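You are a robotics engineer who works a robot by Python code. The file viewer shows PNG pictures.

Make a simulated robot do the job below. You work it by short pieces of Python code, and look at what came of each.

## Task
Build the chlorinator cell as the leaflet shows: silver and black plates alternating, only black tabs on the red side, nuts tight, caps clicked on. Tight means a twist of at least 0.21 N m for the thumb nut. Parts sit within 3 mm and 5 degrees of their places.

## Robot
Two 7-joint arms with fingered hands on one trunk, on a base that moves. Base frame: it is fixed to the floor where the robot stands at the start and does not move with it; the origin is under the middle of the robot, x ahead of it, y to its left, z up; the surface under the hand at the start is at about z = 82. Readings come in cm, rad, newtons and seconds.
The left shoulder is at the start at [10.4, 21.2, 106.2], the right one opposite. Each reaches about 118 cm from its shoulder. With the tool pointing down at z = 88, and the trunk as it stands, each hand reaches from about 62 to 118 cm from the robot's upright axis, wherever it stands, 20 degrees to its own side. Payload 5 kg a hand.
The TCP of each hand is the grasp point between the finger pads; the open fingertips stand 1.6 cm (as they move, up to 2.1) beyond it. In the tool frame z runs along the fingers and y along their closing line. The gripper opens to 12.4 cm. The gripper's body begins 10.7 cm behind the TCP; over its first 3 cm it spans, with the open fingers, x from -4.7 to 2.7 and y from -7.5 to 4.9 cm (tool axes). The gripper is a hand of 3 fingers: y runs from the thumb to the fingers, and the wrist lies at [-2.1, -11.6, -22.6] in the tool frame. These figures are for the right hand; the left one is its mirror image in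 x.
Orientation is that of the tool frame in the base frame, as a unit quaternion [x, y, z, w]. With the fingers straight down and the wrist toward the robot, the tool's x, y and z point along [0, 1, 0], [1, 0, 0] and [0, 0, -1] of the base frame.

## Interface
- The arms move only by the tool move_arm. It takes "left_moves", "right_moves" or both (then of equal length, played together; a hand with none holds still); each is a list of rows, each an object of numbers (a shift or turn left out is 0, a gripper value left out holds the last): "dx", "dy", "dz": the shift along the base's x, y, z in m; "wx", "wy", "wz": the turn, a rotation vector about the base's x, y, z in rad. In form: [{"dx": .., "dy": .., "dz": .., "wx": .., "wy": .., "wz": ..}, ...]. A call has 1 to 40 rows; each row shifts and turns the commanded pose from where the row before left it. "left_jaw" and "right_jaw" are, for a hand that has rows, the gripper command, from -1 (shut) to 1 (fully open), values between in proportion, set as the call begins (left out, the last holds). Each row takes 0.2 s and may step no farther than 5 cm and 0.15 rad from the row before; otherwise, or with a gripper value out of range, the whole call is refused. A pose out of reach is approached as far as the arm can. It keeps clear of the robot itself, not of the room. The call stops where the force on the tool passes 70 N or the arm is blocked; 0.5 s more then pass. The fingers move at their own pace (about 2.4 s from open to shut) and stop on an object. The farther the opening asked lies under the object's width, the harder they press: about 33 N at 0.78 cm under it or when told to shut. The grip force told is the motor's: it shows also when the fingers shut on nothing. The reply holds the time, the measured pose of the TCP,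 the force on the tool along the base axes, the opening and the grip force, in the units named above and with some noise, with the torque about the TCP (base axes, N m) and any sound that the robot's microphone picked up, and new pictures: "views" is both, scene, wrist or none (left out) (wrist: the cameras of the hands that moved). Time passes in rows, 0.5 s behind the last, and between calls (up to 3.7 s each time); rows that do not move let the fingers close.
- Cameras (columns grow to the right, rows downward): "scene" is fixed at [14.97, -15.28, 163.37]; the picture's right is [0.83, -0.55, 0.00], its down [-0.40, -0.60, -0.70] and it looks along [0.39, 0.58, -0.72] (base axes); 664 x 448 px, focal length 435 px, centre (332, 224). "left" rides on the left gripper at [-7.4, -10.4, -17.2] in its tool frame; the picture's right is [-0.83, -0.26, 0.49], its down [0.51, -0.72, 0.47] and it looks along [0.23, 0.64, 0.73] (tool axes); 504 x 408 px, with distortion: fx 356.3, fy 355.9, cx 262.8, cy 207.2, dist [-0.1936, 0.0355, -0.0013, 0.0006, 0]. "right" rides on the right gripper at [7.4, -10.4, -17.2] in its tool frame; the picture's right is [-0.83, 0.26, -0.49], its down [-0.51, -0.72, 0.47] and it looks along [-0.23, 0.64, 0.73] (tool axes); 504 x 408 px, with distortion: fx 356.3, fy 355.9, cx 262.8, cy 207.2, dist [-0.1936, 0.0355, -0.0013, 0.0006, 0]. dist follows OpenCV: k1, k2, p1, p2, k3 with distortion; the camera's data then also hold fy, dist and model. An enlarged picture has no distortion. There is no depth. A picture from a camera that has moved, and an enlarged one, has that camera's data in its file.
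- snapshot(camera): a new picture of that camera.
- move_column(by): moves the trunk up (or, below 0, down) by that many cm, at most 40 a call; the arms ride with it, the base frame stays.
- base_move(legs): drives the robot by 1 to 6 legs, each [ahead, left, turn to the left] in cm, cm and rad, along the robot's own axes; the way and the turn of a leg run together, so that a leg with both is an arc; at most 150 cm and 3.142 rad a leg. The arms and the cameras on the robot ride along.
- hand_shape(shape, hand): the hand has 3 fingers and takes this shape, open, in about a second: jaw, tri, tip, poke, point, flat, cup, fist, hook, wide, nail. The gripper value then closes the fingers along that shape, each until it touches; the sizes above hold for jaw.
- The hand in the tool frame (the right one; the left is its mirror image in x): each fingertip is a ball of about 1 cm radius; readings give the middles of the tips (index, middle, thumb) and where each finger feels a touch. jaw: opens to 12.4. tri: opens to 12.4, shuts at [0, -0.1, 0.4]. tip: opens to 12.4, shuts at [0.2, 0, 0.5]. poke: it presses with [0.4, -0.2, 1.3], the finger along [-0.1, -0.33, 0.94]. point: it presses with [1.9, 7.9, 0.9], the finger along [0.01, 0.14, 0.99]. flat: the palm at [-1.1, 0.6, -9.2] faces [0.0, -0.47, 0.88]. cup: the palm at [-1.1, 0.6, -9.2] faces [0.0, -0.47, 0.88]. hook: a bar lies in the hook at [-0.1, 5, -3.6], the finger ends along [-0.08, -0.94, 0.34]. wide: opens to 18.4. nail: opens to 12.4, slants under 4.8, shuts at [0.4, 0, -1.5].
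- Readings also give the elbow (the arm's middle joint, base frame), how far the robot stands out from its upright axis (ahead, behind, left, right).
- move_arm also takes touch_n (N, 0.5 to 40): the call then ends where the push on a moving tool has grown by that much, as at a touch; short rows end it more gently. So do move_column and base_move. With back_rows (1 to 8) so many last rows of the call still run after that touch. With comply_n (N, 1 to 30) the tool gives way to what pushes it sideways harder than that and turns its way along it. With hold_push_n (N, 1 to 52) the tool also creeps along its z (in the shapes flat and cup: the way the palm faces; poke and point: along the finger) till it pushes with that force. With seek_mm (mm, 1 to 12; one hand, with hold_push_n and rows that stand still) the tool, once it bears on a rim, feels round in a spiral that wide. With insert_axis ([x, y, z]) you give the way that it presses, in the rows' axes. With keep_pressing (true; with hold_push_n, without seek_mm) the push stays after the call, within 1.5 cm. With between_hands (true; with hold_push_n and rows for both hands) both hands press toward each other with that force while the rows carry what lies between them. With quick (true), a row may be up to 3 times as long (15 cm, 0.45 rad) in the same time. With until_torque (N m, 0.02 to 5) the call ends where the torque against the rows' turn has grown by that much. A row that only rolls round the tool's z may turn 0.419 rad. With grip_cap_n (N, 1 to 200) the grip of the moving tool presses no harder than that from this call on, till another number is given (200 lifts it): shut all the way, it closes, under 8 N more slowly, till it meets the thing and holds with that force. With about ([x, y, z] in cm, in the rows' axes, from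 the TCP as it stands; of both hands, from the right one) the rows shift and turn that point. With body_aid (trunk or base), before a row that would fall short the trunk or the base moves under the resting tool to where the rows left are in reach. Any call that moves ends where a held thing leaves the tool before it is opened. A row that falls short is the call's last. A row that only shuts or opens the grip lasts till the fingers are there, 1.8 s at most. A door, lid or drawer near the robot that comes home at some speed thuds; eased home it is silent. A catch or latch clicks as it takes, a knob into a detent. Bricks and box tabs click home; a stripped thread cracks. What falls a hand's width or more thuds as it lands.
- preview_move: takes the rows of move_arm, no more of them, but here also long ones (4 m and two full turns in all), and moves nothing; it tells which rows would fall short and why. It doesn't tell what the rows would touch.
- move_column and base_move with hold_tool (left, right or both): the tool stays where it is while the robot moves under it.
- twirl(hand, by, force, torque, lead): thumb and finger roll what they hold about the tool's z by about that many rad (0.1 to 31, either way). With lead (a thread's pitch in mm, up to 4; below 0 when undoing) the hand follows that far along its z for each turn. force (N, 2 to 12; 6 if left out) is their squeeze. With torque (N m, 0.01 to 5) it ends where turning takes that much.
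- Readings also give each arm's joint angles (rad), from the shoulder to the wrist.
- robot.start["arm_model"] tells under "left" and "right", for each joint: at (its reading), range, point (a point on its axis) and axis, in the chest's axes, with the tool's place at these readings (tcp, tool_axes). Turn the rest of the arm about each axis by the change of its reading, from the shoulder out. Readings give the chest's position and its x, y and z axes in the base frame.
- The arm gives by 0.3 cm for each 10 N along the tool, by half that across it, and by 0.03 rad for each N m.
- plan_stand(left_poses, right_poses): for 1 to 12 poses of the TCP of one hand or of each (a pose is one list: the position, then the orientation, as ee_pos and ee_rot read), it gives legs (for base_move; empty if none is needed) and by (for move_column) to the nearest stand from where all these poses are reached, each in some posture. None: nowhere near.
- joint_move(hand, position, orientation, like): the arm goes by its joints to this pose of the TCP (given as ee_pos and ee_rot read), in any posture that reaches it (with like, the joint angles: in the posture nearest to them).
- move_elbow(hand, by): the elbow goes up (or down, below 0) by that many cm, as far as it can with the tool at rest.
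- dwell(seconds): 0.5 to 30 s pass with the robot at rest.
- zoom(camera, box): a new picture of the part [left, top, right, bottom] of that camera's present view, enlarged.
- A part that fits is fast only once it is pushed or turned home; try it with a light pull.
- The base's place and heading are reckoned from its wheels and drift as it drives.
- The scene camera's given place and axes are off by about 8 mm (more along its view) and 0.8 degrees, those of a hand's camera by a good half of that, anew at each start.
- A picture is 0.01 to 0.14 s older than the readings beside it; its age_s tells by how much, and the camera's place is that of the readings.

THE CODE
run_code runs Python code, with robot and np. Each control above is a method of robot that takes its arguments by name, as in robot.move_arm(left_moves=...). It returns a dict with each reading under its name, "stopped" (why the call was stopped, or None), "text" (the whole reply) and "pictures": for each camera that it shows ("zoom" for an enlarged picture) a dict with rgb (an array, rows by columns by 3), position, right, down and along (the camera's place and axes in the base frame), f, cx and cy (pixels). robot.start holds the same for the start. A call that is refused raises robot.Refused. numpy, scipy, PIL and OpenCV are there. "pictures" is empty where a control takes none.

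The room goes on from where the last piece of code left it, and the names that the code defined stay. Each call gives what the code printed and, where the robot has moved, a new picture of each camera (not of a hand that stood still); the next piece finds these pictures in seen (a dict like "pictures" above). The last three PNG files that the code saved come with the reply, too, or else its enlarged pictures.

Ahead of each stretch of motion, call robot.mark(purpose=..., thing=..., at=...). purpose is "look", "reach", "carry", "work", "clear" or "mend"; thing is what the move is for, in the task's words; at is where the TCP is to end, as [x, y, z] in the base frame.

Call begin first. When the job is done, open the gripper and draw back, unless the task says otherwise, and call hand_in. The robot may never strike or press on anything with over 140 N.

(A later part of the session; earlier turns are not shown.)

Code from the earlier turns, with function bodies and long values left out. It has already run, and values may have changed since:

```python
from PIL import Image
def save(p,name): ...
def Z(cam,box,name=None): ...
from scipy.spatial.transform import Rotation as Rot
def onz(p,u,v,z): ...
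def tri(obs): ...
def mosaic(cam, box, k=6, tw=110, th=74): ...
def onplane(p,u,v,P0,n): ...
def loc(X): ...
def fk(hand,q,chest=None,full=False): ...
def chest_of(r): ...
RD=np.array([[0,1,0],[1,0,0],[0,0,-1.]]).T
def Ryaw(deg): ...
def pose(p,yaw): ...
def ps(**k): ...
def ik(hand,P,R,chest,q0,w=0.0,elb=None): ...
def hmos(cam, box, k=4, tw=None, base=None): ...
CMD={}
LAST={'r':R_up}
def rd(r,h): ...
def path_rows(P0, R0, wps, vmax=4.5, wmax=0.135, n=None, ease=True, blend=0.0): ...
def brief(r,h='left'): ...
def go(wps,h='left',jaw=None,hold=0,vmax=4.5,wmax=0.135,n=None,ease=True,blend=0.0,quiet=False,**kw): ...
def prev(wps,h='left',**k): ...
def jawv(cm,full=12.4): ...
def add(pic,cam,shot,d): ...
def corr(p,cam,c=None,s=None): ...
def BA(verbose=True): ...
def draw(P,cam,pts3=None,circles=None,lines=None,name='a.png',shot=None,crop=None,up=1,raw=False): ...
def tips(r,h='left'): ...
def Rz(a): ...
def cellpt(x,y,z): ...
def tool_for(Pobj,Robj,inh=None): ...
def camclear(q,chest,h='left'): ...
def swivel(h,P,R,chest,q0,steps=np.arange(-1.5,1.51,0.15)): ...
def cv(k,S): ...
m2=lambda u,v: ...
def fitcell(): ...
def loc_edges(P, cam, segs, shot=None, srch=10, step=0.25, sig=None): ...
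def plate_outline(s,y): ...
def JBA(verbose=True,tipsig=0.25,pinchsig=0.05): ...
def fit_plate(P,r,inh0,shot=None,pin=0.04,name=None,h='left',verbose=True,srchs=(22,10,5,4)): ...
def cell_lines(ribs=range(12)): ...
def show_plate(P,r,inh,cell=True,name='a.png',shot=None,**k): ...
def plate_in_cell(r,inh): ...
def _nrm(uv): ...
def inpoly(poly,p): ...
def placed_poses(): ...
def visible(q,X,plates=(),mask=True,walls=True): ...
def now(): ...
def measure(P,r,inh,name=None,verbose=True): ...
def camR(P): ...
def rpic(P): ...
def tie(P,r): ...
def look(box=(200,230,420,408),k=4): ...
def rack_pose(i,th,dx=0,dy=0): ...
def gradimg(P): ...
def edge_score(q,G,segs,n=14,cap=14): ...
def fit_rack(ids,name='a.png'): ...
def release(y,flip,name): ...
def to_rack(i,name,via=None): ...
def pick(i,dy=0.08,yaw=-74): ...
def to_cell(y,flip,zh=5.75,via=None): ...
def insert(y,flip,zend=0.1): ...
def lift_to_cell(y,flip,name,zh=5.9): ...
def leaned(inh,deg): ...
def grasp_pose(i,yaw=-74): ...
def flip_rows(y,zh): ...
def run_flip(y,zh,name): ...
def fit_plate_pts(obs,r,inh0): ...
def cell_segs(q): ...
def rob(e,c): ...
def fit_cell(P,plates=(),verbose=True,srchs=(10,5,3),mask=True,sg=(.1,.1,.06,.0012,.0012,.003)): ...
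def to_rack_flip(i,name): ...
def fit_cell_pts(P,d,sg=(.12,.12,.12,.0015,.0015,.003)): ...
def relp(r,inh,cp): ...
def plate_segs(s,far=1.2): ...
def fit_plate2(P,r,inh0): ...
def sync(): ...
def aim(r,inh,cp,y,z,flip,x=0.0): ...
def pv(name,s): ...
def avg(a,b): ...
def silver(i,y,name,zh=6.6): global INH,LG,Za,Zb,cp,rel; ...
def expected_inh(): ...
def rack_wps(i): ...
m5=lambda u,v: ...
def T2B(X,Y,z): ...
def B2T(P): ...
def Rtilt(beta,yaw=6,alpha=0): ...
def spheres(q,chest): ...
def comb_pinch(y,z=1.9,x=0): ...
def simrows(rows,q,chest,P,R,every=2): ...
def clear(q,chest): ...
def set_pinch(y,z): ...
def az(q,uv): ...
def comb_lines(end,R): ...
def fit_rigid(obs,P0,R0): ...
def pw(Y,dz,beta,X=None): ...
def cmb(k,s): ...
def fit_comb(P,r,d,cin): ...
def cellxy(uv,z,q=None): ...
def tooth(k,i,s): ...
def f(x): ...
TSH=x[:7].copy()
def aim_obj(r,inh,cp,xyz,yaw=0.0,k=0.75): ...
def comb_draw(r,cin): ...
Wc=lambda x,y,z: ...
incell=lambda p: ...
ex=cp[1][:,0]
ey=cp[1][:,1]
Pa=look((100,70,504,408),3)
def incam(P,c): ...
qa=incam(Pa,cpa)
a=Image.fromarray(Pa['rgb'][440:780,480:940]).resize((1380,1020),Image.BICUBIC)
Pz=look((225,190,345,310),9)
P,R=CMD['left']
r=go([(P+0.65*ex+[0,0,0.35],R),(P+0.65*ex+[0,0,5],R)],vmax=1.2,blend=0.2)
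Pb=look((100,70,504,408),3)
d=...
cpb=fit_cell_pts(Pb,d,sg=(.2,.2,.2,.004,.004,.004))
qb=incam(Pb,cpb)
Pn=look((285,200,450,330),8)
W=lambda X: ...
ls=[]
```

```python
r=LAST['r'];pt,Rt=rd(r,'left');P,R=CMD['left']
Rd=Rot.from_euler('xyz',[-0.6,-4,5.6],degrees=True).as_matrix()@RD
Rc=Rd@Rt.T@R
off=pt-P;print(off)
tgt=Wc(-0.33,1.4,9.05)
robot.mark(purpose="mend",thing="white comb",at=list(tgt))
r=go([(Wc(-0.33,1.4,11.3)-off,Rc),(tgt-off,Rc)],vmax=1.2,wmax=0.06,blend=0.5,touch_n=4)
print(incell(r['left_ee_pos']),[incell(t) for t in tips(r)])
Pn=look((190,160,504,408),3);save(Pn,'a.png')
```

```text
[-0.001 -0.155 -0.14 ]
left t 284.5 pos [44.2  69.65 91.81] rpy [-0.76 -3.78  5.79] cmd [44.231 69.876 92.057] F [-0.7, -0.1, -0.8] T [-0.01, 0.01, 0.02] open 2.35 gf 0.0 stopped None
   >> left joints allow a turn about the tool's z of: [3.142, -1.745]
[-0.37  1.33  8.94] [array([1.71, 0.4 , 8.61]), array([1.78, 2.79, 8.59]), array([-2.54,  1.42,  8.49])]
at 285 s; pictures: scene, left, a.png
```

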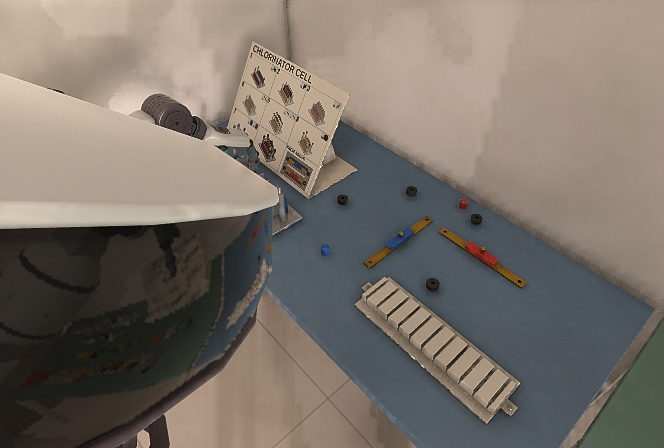

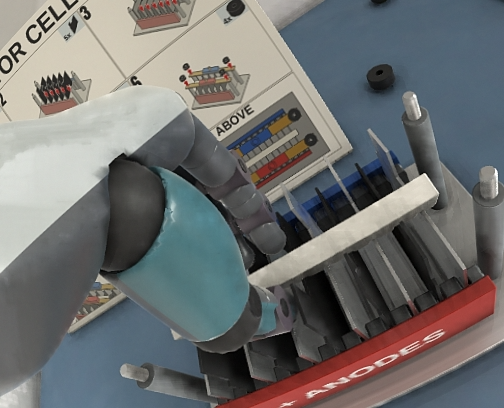

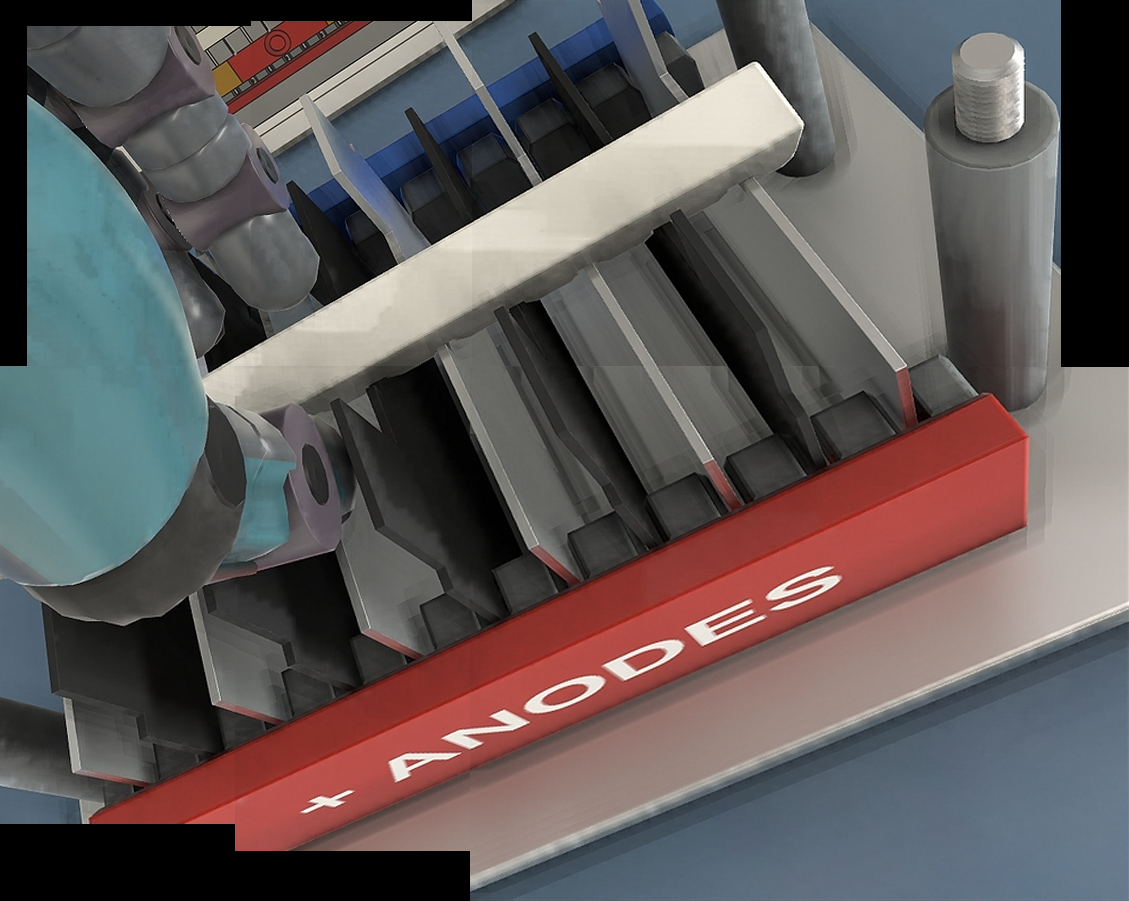

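```python
P,R=CMD['left']
r=go([(P,R)],jaw=-1,n=1,hold=3,grip_cap_n=5)
print(incell(r['left_ee_pos']),[incell(t) for t in tips(r)],r['left_fingertips'])
Pb=look((100,70,504,408),3);save(Pb,'a.png')
Z('left',[360,160,460,260],'b.png');
```

```text
left t 285.9 pos [44.18 69.66 91.79] rpy [-0.83 -3.53  5.7 ] cmd [44.231 69.876 92.057] F [-1.1, -0.5, 0.0] T [0.0, 0.01, 0.03] open 1.21 gf 4.8 stopped None
   >> left_touch: [[-0.87, 0.6, 0.6], [1.48, 0.57, 0.58], [-0.02, -0.81, 0.44]]
   >> left joints allow a turn about the tool's z of: [3.142, -1.745]
[-0.39  1.34  8.92] [array([1.02, 0.4 , 8.54]), array([1.11, 2.79, 8.37]), array([-2.09,  1.34,  8.52])] [[-0.93, 1.39, 0.48], [1.46, 1.45, 0.62], [-0.01, -1.73, 0.3]]
at 286 s; pictures: scene, left, a.png, b.png
```

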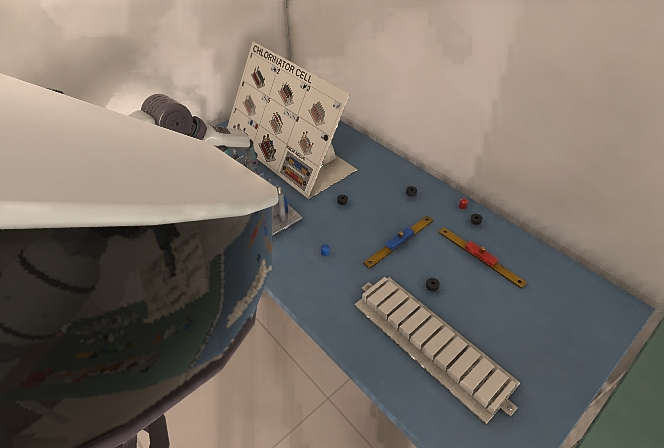

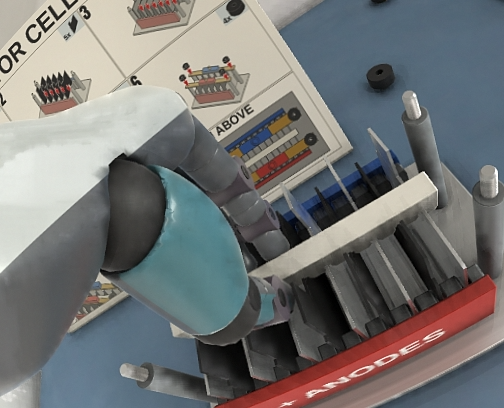

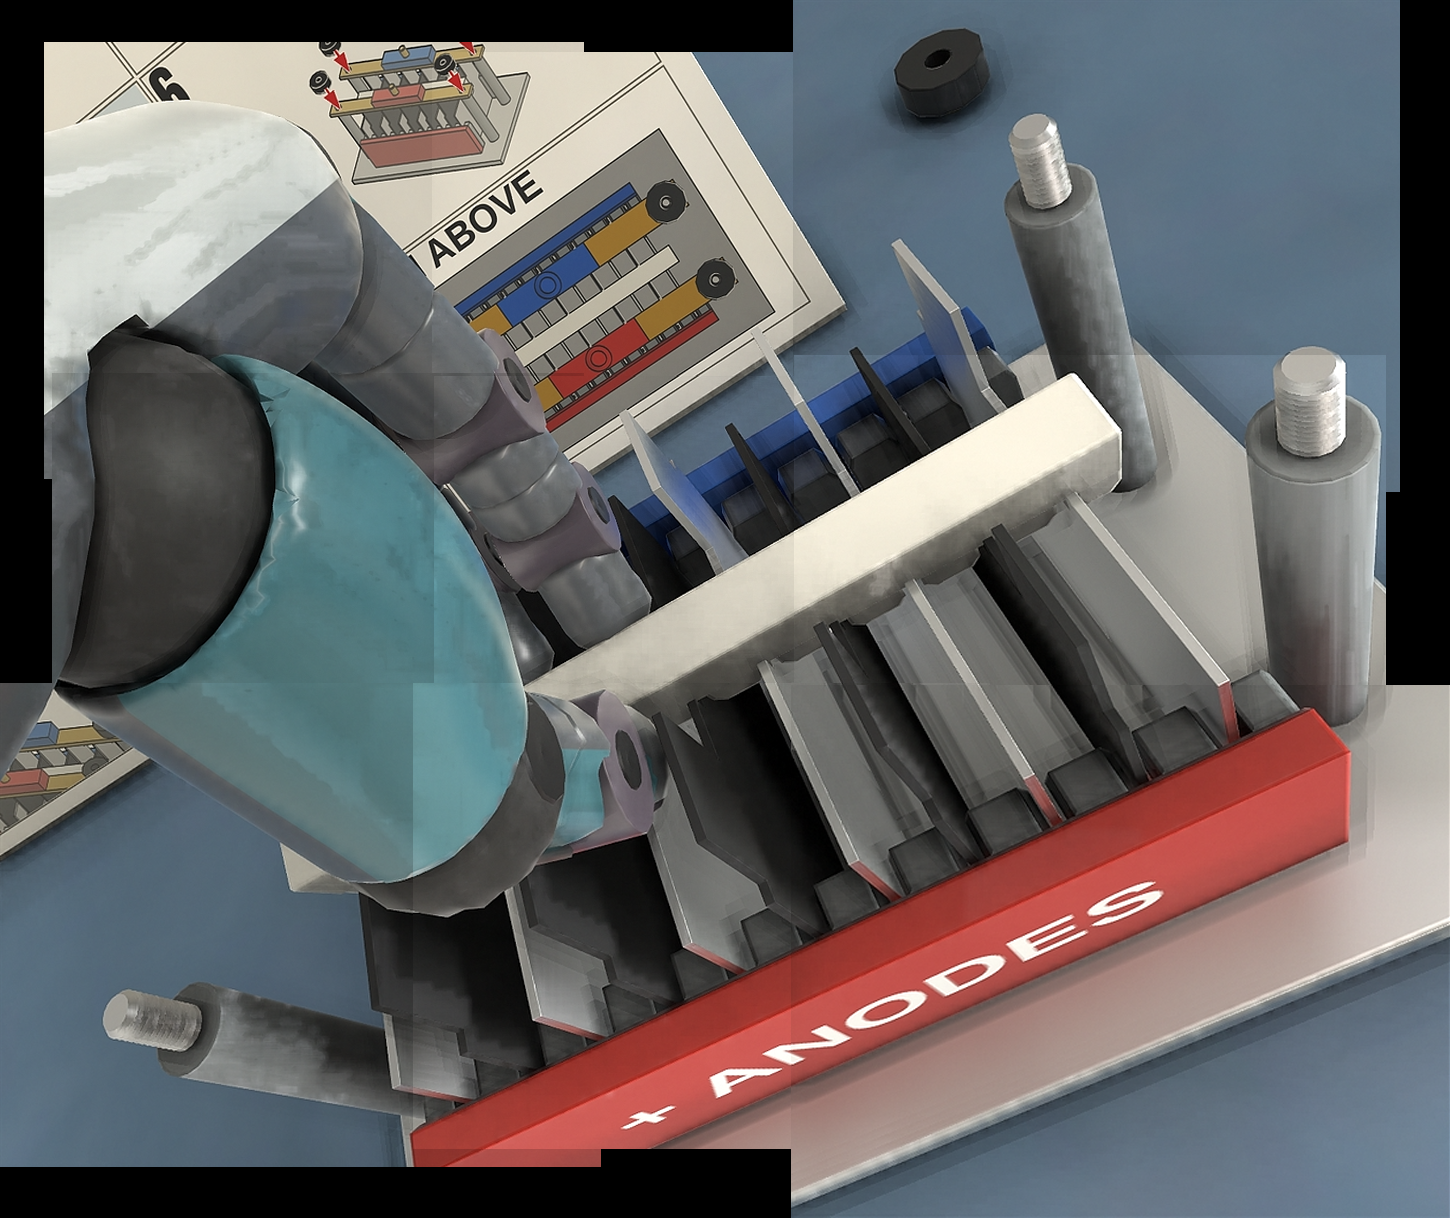

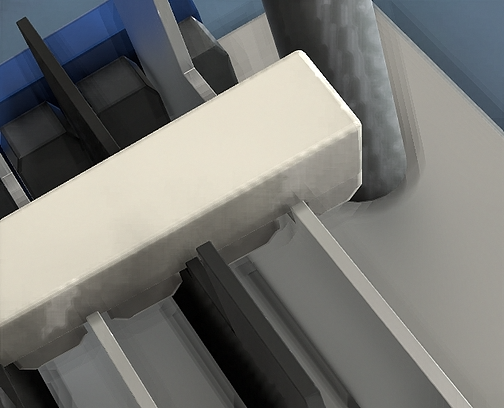

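```python
d={('post',1,-1,'ht'):(1034,128),('post',-1,-1,'ht'):(1309,367),('post',-1,1,'ht'):(119,1015),('wall',-1,-1,'xo',1):(1350,750),('wall',-1,-1,'xi',1):(1312,708),('wall',-1,1,'xi',1):(410,1132),('wall',1,-1,'xo',1):(972,306)}
cpb=fit_cell_pts(Pb,d,sg=(.2,.2,.2,.004,.004,.004));qb=incam(Pb,cpb);print(qb['position'])
w,H,L=0.69,2.722,18.18
obs=[(qb,[((w,-L/2,H),(1072,371)),((-w,-L/2,H),(1122,431)),((-w,-L/2,0.42),(1121,482)),((-w,L/2,H),(290,890))])]
Po,Ro=fit_rigid(obs,np.array([0,0,5.55]),np.eye(3));print(Po,Rot.from_matrix(Ro).as_euler('xyz',degrees=True))
for y in(-9,0,9): print([(Po+Ro@np.array([sx*w,y,0.946])).round(2) for sx in(-1,1)])
Pn=look((290,170,450,310),8);save(Pn,'a.png')
Wb=lambda X:np.array(X)@cpb[1].T+cpb[0]
Wo=lambda X:Wb(np.array(X)@Ro.T+Po)
ls=[(Wo([tooth(k,i,TSH) for k in range(12) for i in range(6)]),(0,255,0))]
for y in (-8,-4.8,-1.6,1.6):
    ls.append((Wb([(-5.1,y,6.95),(-0.82,y,6.95),(-0.82,y,6.5),(0.82,y,6.5),(0.82,y,6.95),(2.24,y,6.95),(2.24,y,9.5),(4.6,y,9.5)]),(255,0,0)))
draw(Pn,'left',lines=ls,name='b.png');
```

```text
[-1.9 -0.5  1.4 -0.8  0.1 -1.9 -0.6  2.1 -0.2  0.5  2.7  0.7 -6.6  0.3]
cell shift [ 0.014 -0.037  0.048] [ 0.435 -1.819  0.022]
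[-11.678  -4.749  25.066]
res [ 0.9  1.5 -1.2 -0.5  0.4 -0.9 -0.2  0.1]
[0.262 0.05  5.647] [  0.624 -11.453   0.355]
[array([-0.53, -8.96,  6.34]), array([ 0.83, -8.96,  6.62])]
[array([-0.6 ,  0.03,  6.44]), array([0.75, 0.04, 6.71])]
[array([-0.68,  9.03,  6.53]), array([0.67, 9.04, 6.81])]
at 286 s; pictures: a.png, b.png
```

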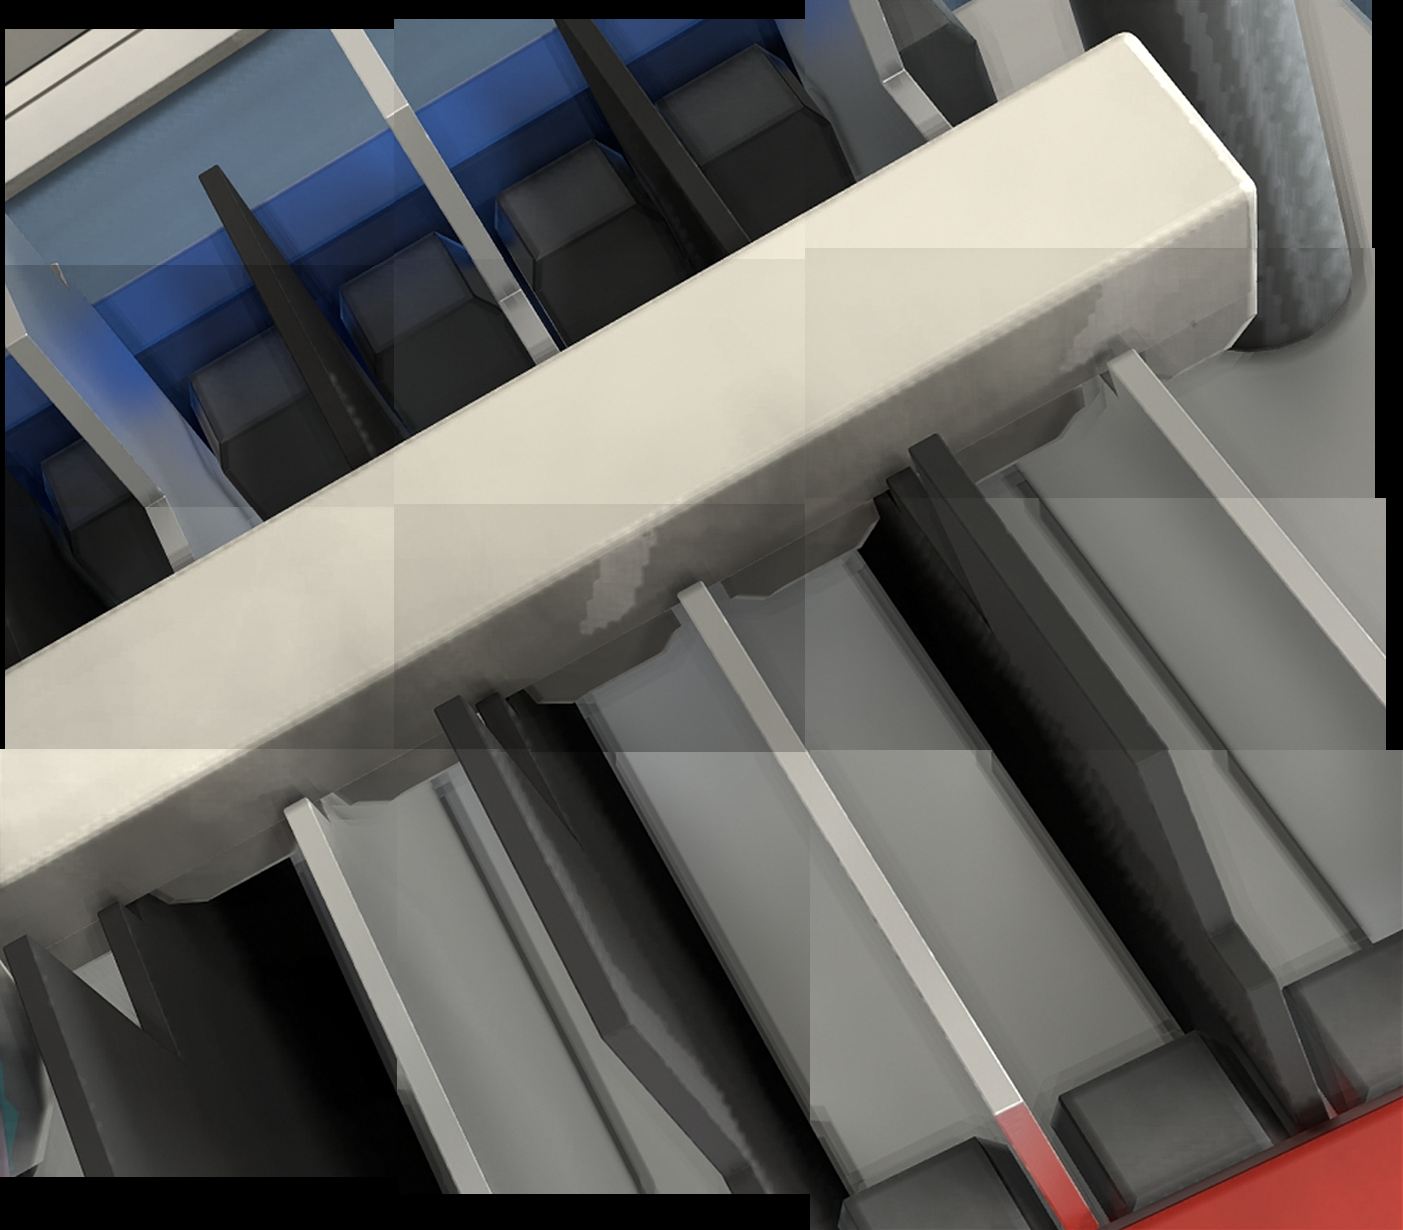

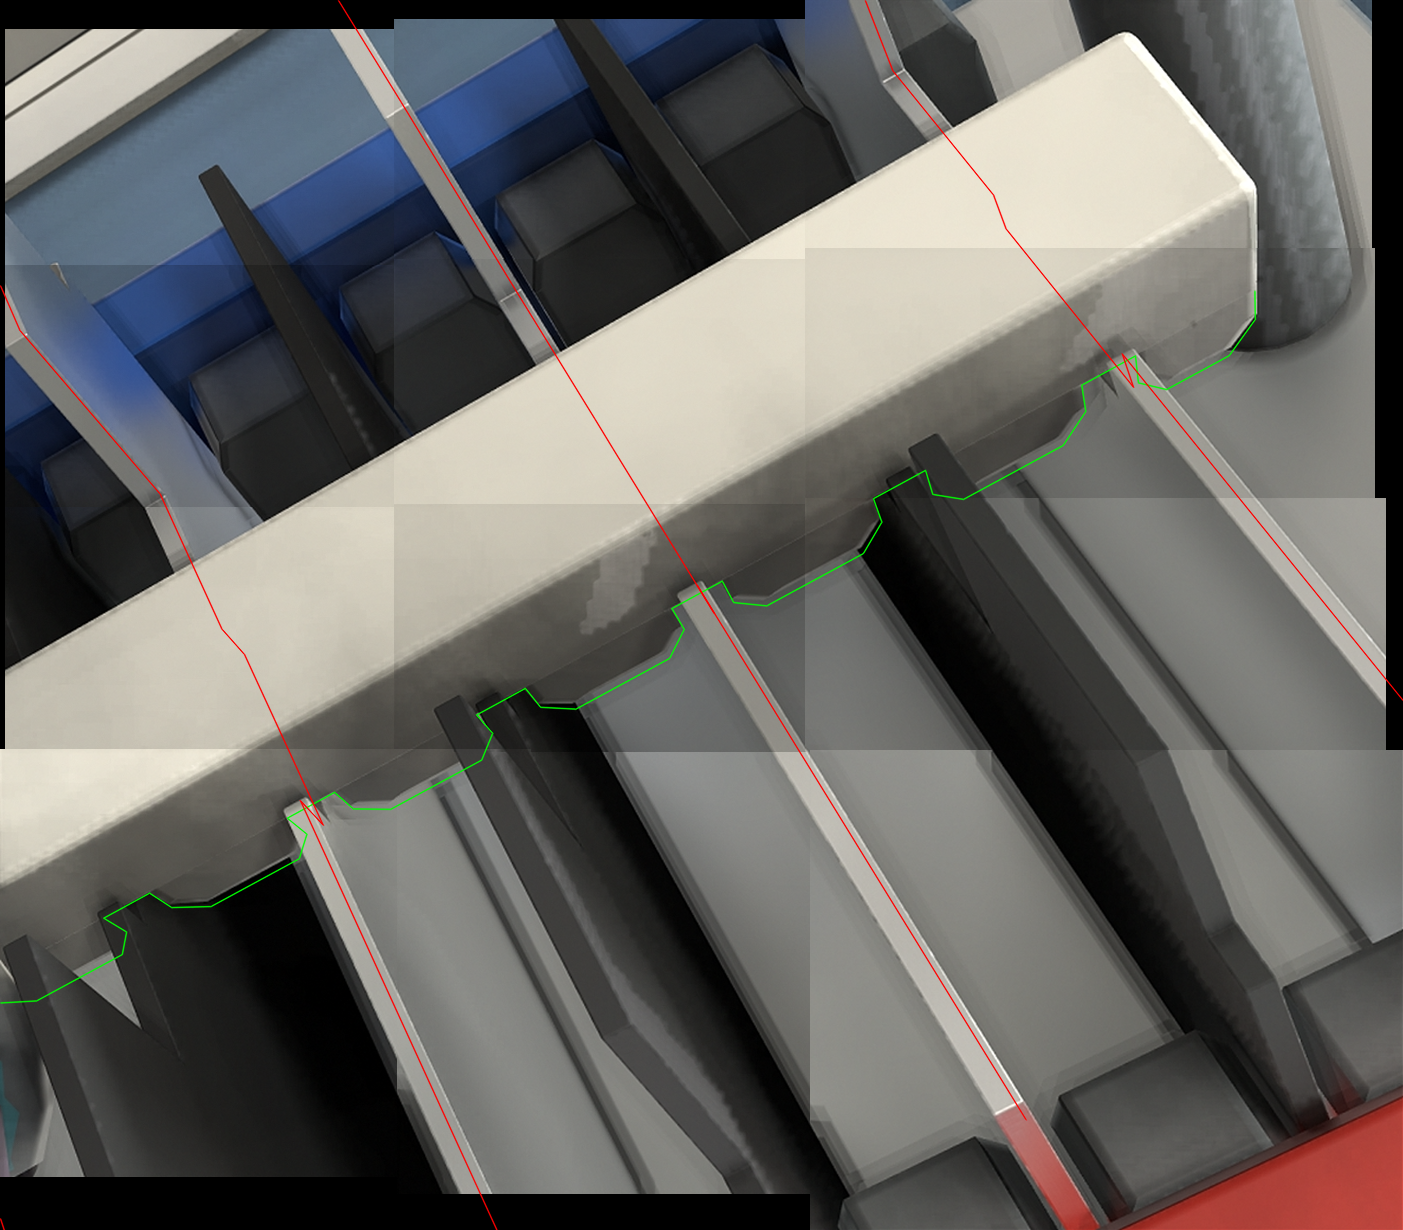

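```python
P,R=CMD['left']
R2=Rot.from_rotvec(ey*np.radians(7.5)).as_matrix()@R
r=go([(P+0.24*ex+[0,0,-0.03],R2)],n=4,hold=1,touch_n=5)
print(incell(r['left_ee_pos']),[incell(t) for t in tips(r)])
Z('left',[360,150,460,250],'b.png');
P,R=CMD['left']
robot.mark(purpose="clear",thing="white comb",at=list(P+[0,0,5]))
r=go([(P,R)],jaw=jawv(2.2),n=1,hold=1)
r=go([(P+[0,0,5],R)],vmax=2)
Pb=look((100,70,504,408),3);save(Pb,'a.png')
```

```text
left t 287.1 pos [44.36 69.91 91.79] rpy [-0.63  3.6   5.82] cmd [44.469 69.901 92.028] F [-0.2, -0.6, -0.4] T [-0.03, -0.02, -0.02] open 1.2 gf 5.0 stopped None
   >> left_touch: [[-0.88, 0.62, 0.6], [1.56, 0.58, 0.59], [0.02, -0.8, 0.5]]
   >> left joints allow a turn about the tool's z of: [3.142, -2.793]
[-0.18  1.57  8.92] [array([1.17, 0.63, 8.37]), array([1.23, 3.02, 8.2 ]), array([-1.93,  1.57,  8.73])]
left t 288.5 pos [44.34 69.91 91.81] rpy [-0.63  3.6   5.82] cmd [44.469 69.901 92.028] F [0.0, 0.1, -0.6] T [0.01, 0.0, 0.01] open 2.08 gf 0.0 stopped None
   >> left joints allow a turn about the tool's z of: [3.142, -2.793]
left t 289.9 pos [44.49 69.92 96.72] rpy [-0.63  3.6   5.82] cmd [44.469 69.901 97.028] F [0.3, -0.7, -0.1] T [0.04, 0.01, 0.02] open 2.08 gf 0.1 stopped None
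   >> left joints allow a turn about the tool's z of: [2.967, -2.094]
at 290 s; pictures: scene, left, b.png, a.png
```

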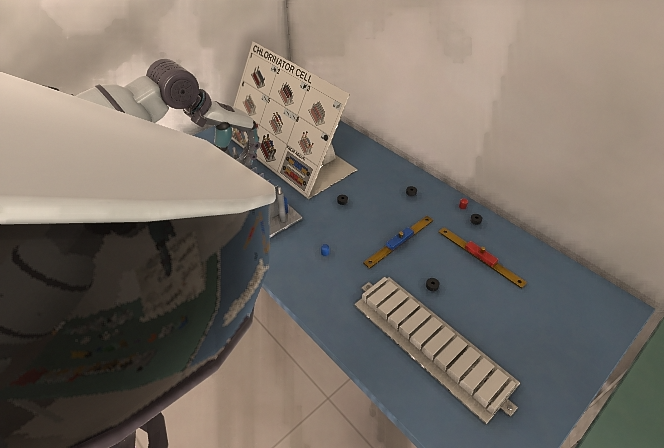

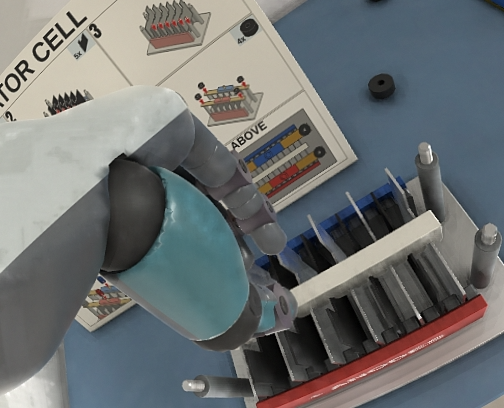

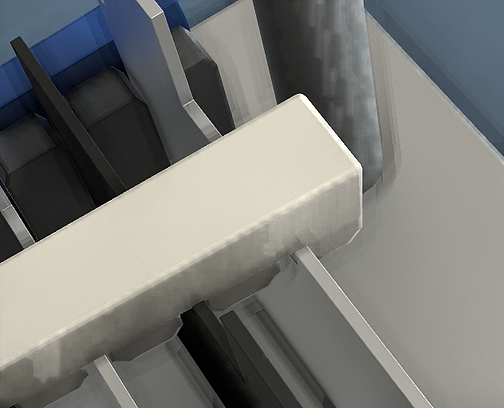

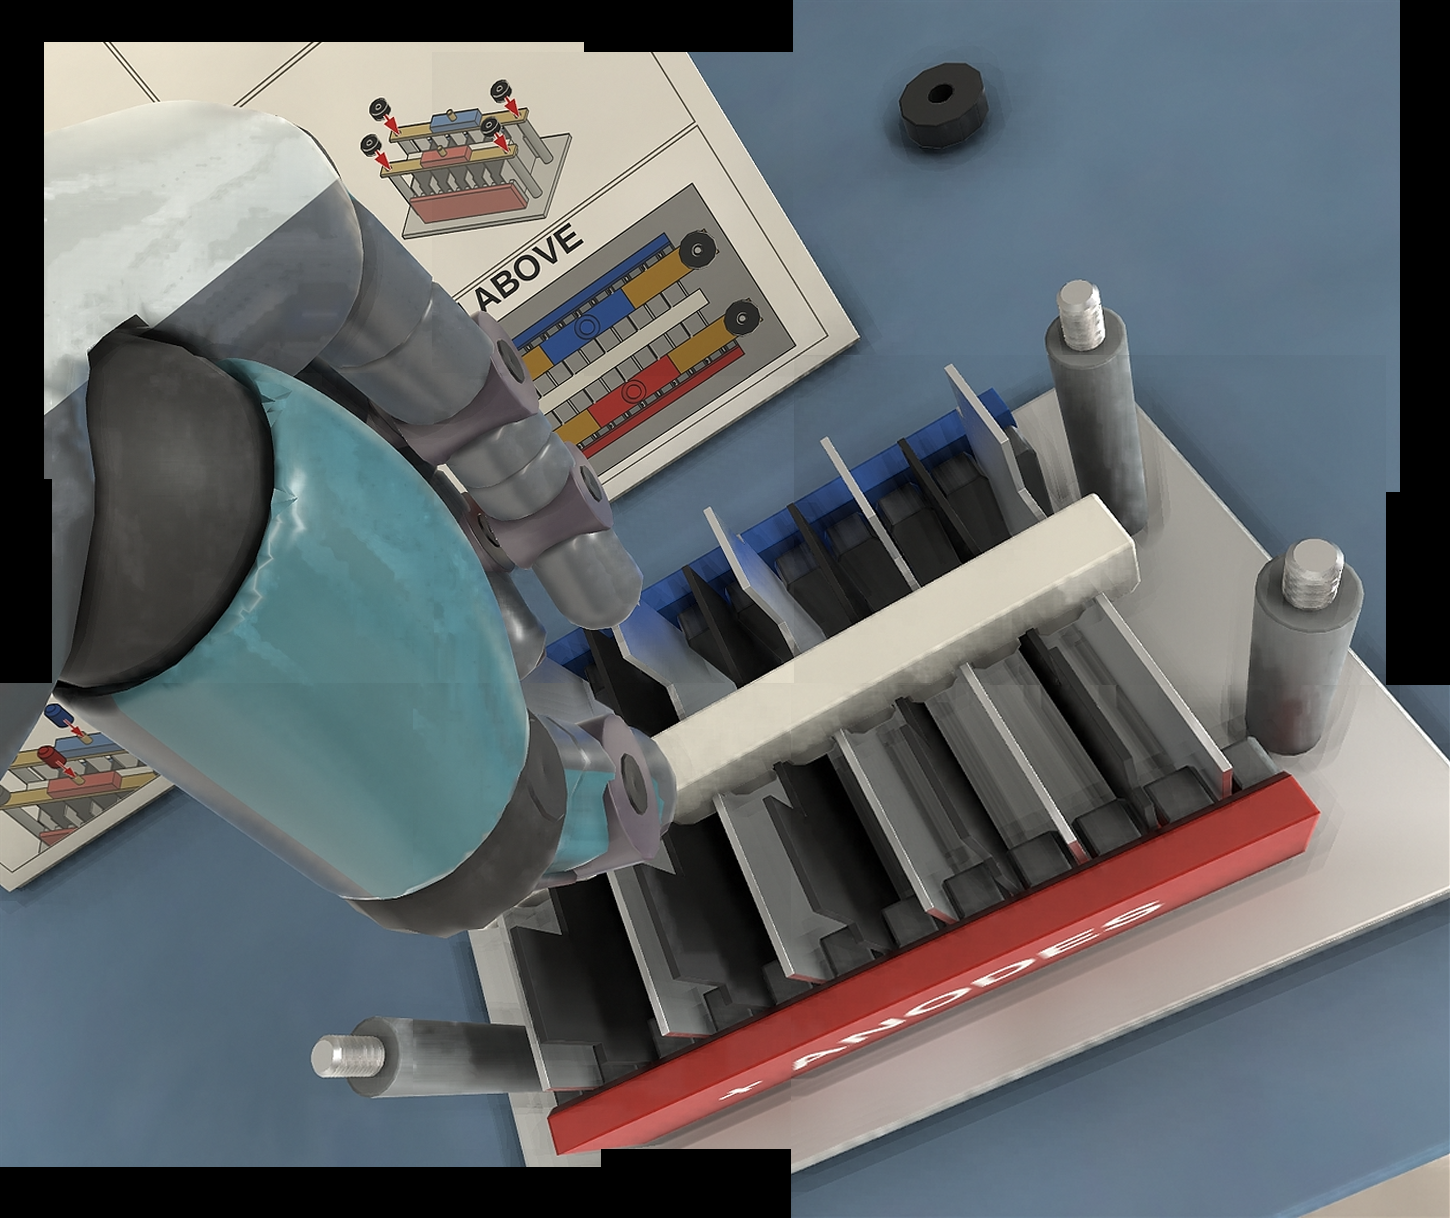

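```python
d={('post',1,-1,'ht'):(1077,295),('post',-1,-1,'ht'):(1314,558),('post',-1,1,'ht'):(326,1056),('wall',-1,-1,'xo',1):(1320,811),('wall',-1,-1,'xi',1):(1286,772),('wall',-1,1,'xi',1):(547,1113),('wall',-1,1,'xo',1):(557,1154),('wall',1,-1,'xo',1):(994,389)}
cpb=fit_cell_pts(Pb,d,sg=(.2,.2,.2,.004,.004,.004));qb=incam(Pb,cpb);print(qb['position'])
Pn=look((290,200,455,335),8)
Wb=lambda X:np.array(X)@cpb[1].T+cpb[0]
Wo=lambda X:Wb(np.array(X)+[0,0,5.55])
ls=[(Wo([tooth(k,i,TSH) for k in range(12) for i in range(6)]),(0,255,0)),(Wo([(-w,-L/2,H),(w,-L/2,H),(w,L/2,H),(-w,L/2,H),(-w,-L/2,H),(-w,-L/2,0.42)]),(0,255,0))]
for y in (-8,-4.8,-1.6,1.6):
    ls.append((Wb([(-5.1,y,6.95),(-0.82,y,6.95),(-0.82,y,6.5),(0.82,y,6.5),(0.82,y,6.95),(2.24,y,6.95),(2.24,y,9.5),(4.6,y,9.5)]),(255,0,0)))
draw(Pn,'left',lines=ls,name='a.png');
Ps=mosaic('scene',[310,175,540,305],6);save(Ps,'b.png')
```

```text
[-0.1 -0.2 -0.1 -0.8 -1.  -1.5 -3.7  2.1  1.5  3.6  1.3  2.3  1.4 -0.6 -3.8 -0.4]
cell shift [ 0.052  0.214 -0.066] [ 1.725 -3.59   0.779]
[-9.212 -4.81  31.39 ]
at 290 s; pictures: a.png, b.png
```

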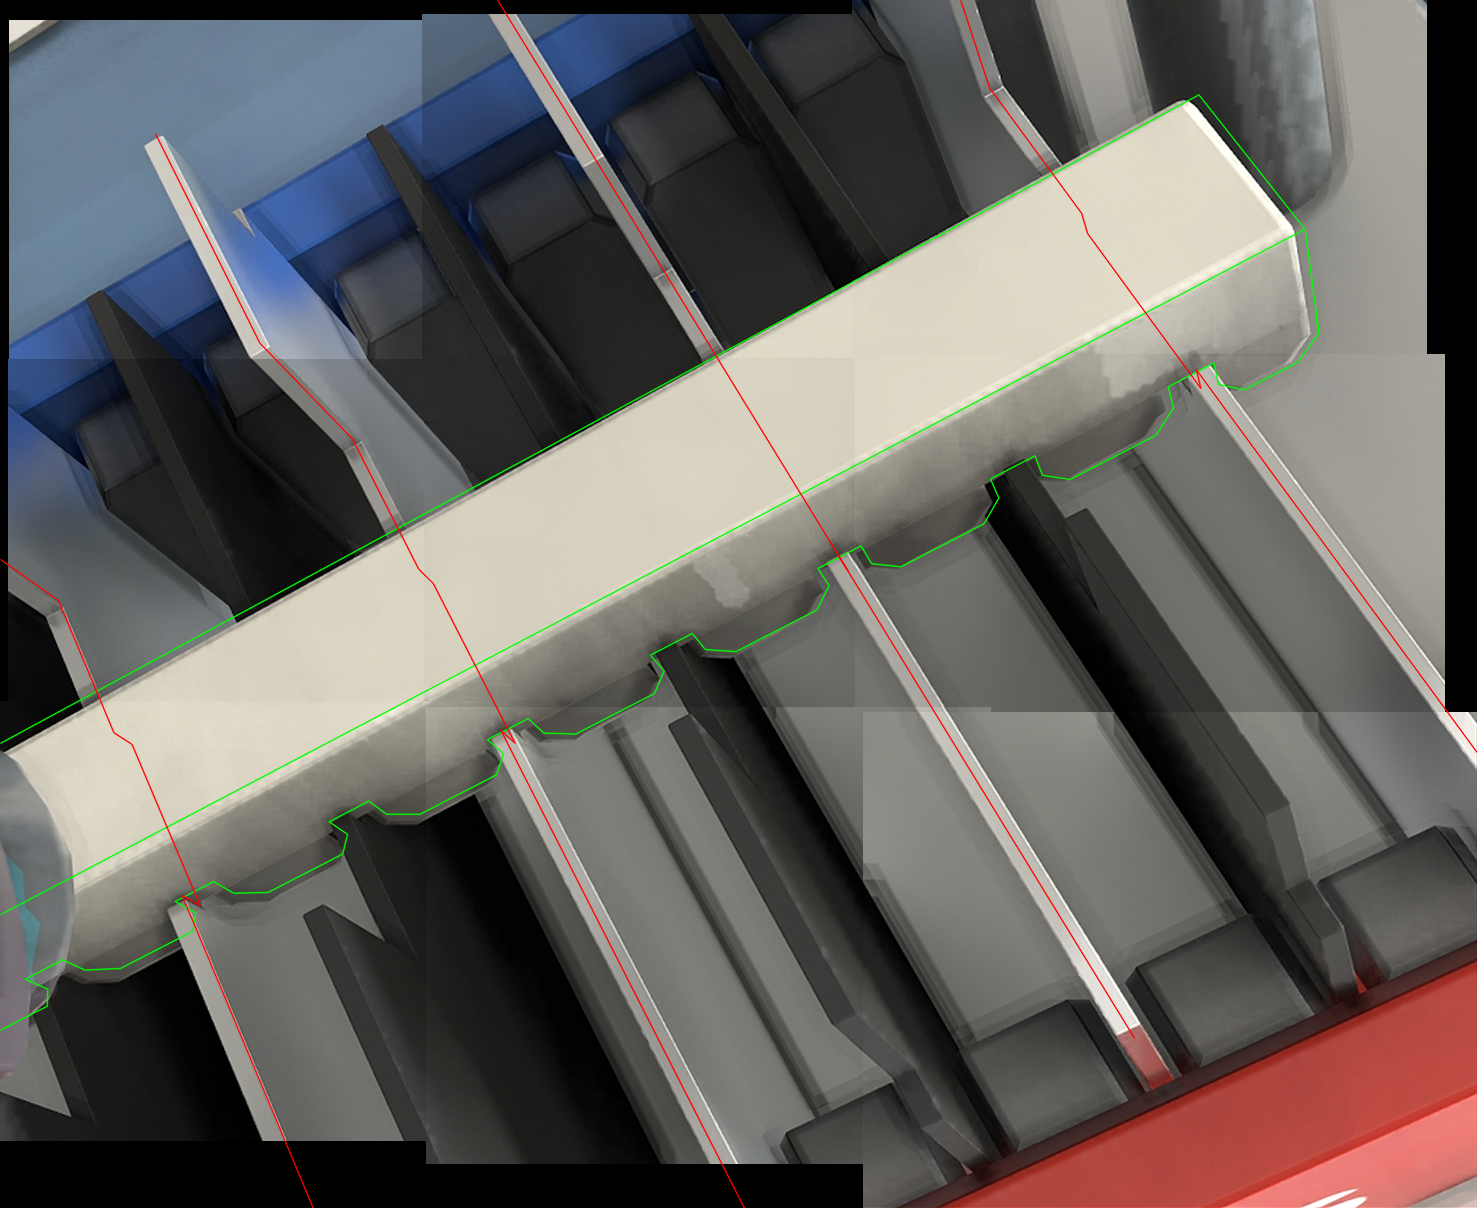

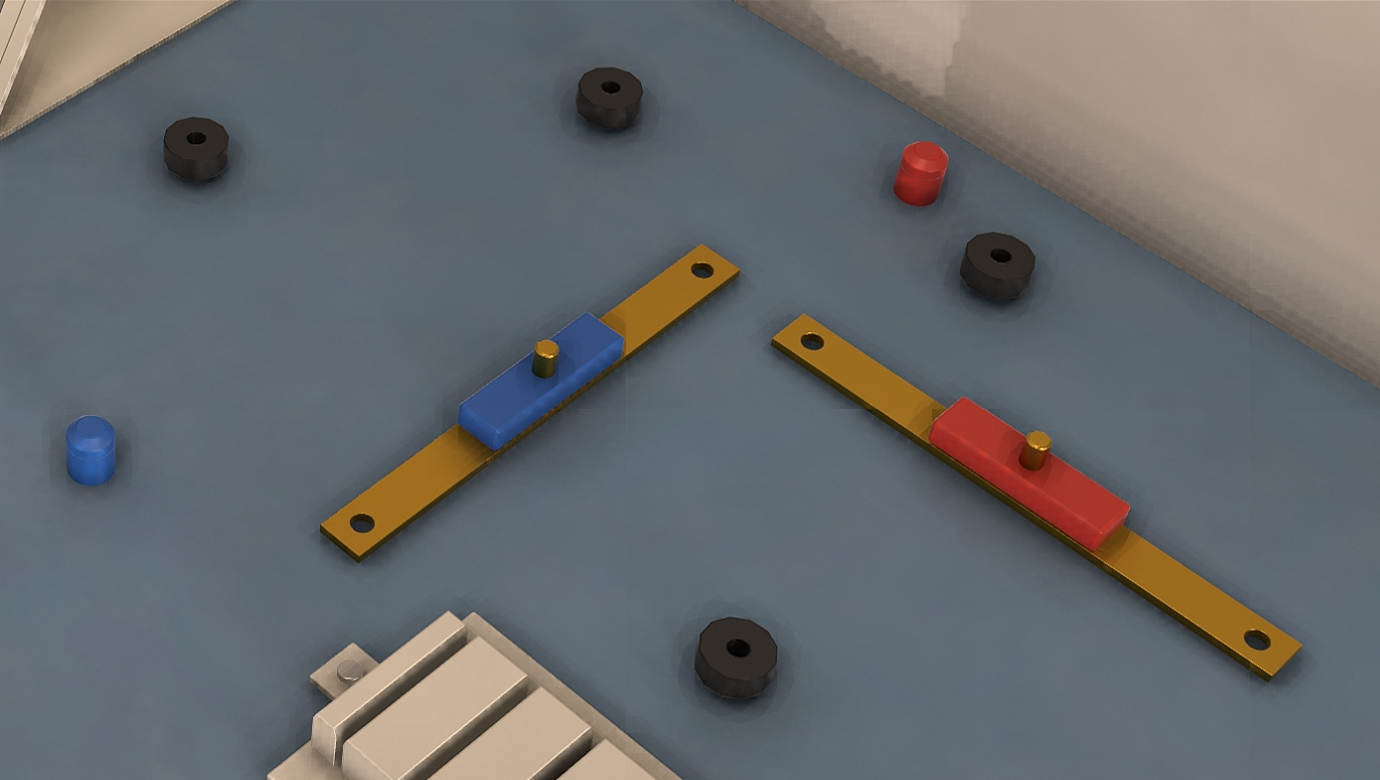

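```python
r=LAST['r'];print(r['left_joint angles'],r['left_elbow'])
print([j['range'] for j in robot.start['arm_model']['left']['joints']] if 'joints' in robot.start['arm_model']['left'] else robot.start['arm_model']['left'])
qs=corr(Ps,'scene')
for nm,uv,z in [('bh1',(362,523),82.38),('bh2',(702,270),82.38),('c1',(320,526),82.38),('c2',(359,556),82.38),('c3',(702,244),82.38),('c4',(740,268),82.38),('rh1',(812,341),82.38),('rh2',(1257,639),82.38),('r1',(771,340),82.38),('r2',(803,314),82.38),('r3',(1301,646),82.38),('r4',(1270,675),82.38)]:
    print(nm,onz(qs,*uv,z))
for z in (83.4,83.6,83.8):
    print(z,[onz(qs,*uv,z)[:2].round(2) for uv in [(459,408),(496,436),(587,312),(624,338)]])
```

```text
[-0.332, 0.984, 0.866, 1.909, 1.196, -1.223, -0.024] [-8.4, 62.69, 110.89]
{'at': [0.46391, 1.33745, 1.19136, 2.03226, 1.58057, -1.94657, 0.26197], 'range': [[-1.15192, 2.96706], [-0.40143, 2.56563], [-2.56563, 2.56563], [0.03491, 2.51327], [-2.86234, 2.86234], [-2.00713, 2.00713], [-3.00197, 3.00197]], 'point': [[2.0, 12.8, 0.0], [2.0, 21.17, 0.0], [3.48, 35.14, -2.97], [6.69, 68.49, -6.39], [5.32, 68.56, 8.12], [1.97, 61.32, 37.07], [7.27, 61.32, 35.59]], 'axis': [[0.0, -1.0, 0.0], [0.8943, 0.0, 0.4475], [-0.1035, -0.9729, 0.2067], [0.9919, -0.0856, 0.0935], [0.1116, 0.2409, -0.9641], [-0.0697, -0.9659, -0.2494], [-0.9631, 0.0, 0.2692]], 'slides': [False, False, False, False, False, False, False], 'tcp': [24.86, 59.19, 26.19], 'tool_axes': [[0.0, 1.0, 0.0], [0.7946, 0.0, 0.6072], [0.6072, 0.0, -0.7946]]}
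bh1 [59.737 34.405 82.38 ]
bh2 [80.721 37.386 82.38 ]
c1 [58.25  35.222 82.38 ]
c2 [58.621 33.139 82.38 ]
c3 [81.822 38.588 82.38 ]
c4 [82.185 36.547 82.38 ]
rh1 [81.71  31.597 82.38 ]
rh2 [84.826 10.607 82.38 ]
r1 [80.301 32.617 82.38 ]
r2 [82.512 32.972 82.38 ]
r3 [85.959  9.444 82.38 ]
r4 [83.876  9.212 82.38 ]
83.4 [array([66.18, 36.38]), array([66.47, 34.35]), array([74.13, 37.59]), array([74.43, 35.57])]
83.6 [array([66.05, 36.25]), array([66.35, 34.23]), array([73.99, 37.46]), array([74.28, 35.44])]
83.8 [array([65.93, 36.12]), array([66.22, 34.1 ]), array([73.84, 37.33]), array([74.14, 35.32])]
at 290 s; pictures: none, as the robot has not moved
```

```python
r=LAST['r'];pt,Rt=rd(r,'left')
Wt=lambda X:np.array(X,float)@Rt.T+pt
S=robot.snapshot(camera='left')['pictures']['left']
ls=[]
for off,col in((0,(255,0,0)),(1.5,(0,255,0)),(2.5,(255,255,0))):
    for s in(-1,1): ls.append((Wt([(s*10.6+off+0.55*np.cos(t),-0.1+0.55*np.sin(t),1.3) for t in np.linspace(0,6.3,16)]),col))
ls.append((Wt([(x,-1.2,1.3) for x in np.linspace(-11.9,14.4,20)]+[(x,1.0,1.3) for x in np.linspace(14.4,-11.9,20)]),(0,255,255)))
draw(S,'left',lines=ls,name='a.png',up=2)
BB=np.array([70.23,35.895]);byaw=np.degrees(np.arctan2(37.383-34.398,80.73-59.74));print(byaw)
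Rb=Ryaw(byaw-90)
wps=[(np.array([46,66,101.]),Ryaw(0)),(np.array([62,44,99.]),Ryaw(-65)),(np.array([*BB,90.]),Rb),(np.array([*BB,83.8]),Rb)]
prev(wps,blend=4)
q=simrows(path_rows(*CMD['left'],wps,blend=4),np.array(r['left_joint angles']),chest_of(r),*CMD['left'])
```

```text
8.093794457513512
every row is in reach
left fingertips at the last pose, as now bent (base frame): [[69.6, 33.7, 83.0], [72.0, 34.0, 83.0], [70.0, 37.9, 83.2]]
0 [45. 69. 98.] [-0.33  0.99  0.87  1.93  1.21 -1.23 -0.03] [ -8.  63. 111.] 0.0 leaf 15.9 pip | wall 42.2 pip | table 17.9 pip | cell 5.6 pip
2 [ 48.  64. 101.] [-0.29  1.04  0.83  1.98  1.3  -1.2  -0.13] [ -6.  64. 112.] 0.0 leaf 15.6 pip | wall 40.3 pip | table 20.8 pip | cell 8.8 pip
4 [ 52.  58. 100.] [-0.23  1.16  0.68  1.95  1.46 -1.14 -0.31] [ -2.  66. 115.] 0.0 leaf 13.6 pip | wall 37.6 pip | table 20.3 pip | cell 9.5 pip
6 [ 55.  53. 100.] [-0.11  1.33  0.43  1.89  1.66 -1.03 -0.52] [  4.  68. 121.] 0.0 leaf 14.4 pip | wall 34.9 palm2 | table 19.8 pip | cell 11.0 thumb
8 [59. 48. 99.] [-0.25  1.78  0.22  1.82  2.22 -0.7  -0.96] [ 14.  68. 139.] 0.0 leaf 16.1 palm | wall 32.1 palm2 | table 19.4 pip | cell 13.0 thumb
10 [63. 43. 98.] [-0.61  1.97  0.49  1.7   2.48 -0.73 -1.29] [ 23.  65. 141.] 0.0 leaf 14.2 fore0 | wall 28.6 fore0 | table 17.5 pip | cell 16.8 thumb
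12 [68. 38. 92.] [-0.89  2.15  0.67  1.54  2.63 -0.76 -1.52] [ 32.  60. 138.] 0.0 leaf 11.0 fore0 | wall 22.3 fore0 | table 12.2 pip | cell 18.5 cam
14 [70. 36. 85.] [-1.07  2.24  0.75  1.41  2.69 -0.77 -1.65] [ 36.  57. 134.] 0.0 leaf 10.6 fore0 | wall 19.8 fore0 | table 5.3 pip | cell 16.6 cam
15 [70. 36. 84.] [-1.11  2.25  0.76  1.39  2.7  -0.76 -1.67] [ 37.  57. 133.] 0.0 leaf 10.4 fore0 | wall 19.8 fore0 | table 3.8 pip | cell 16.0 cam
at 290 s; pictures: scene, a.png
```

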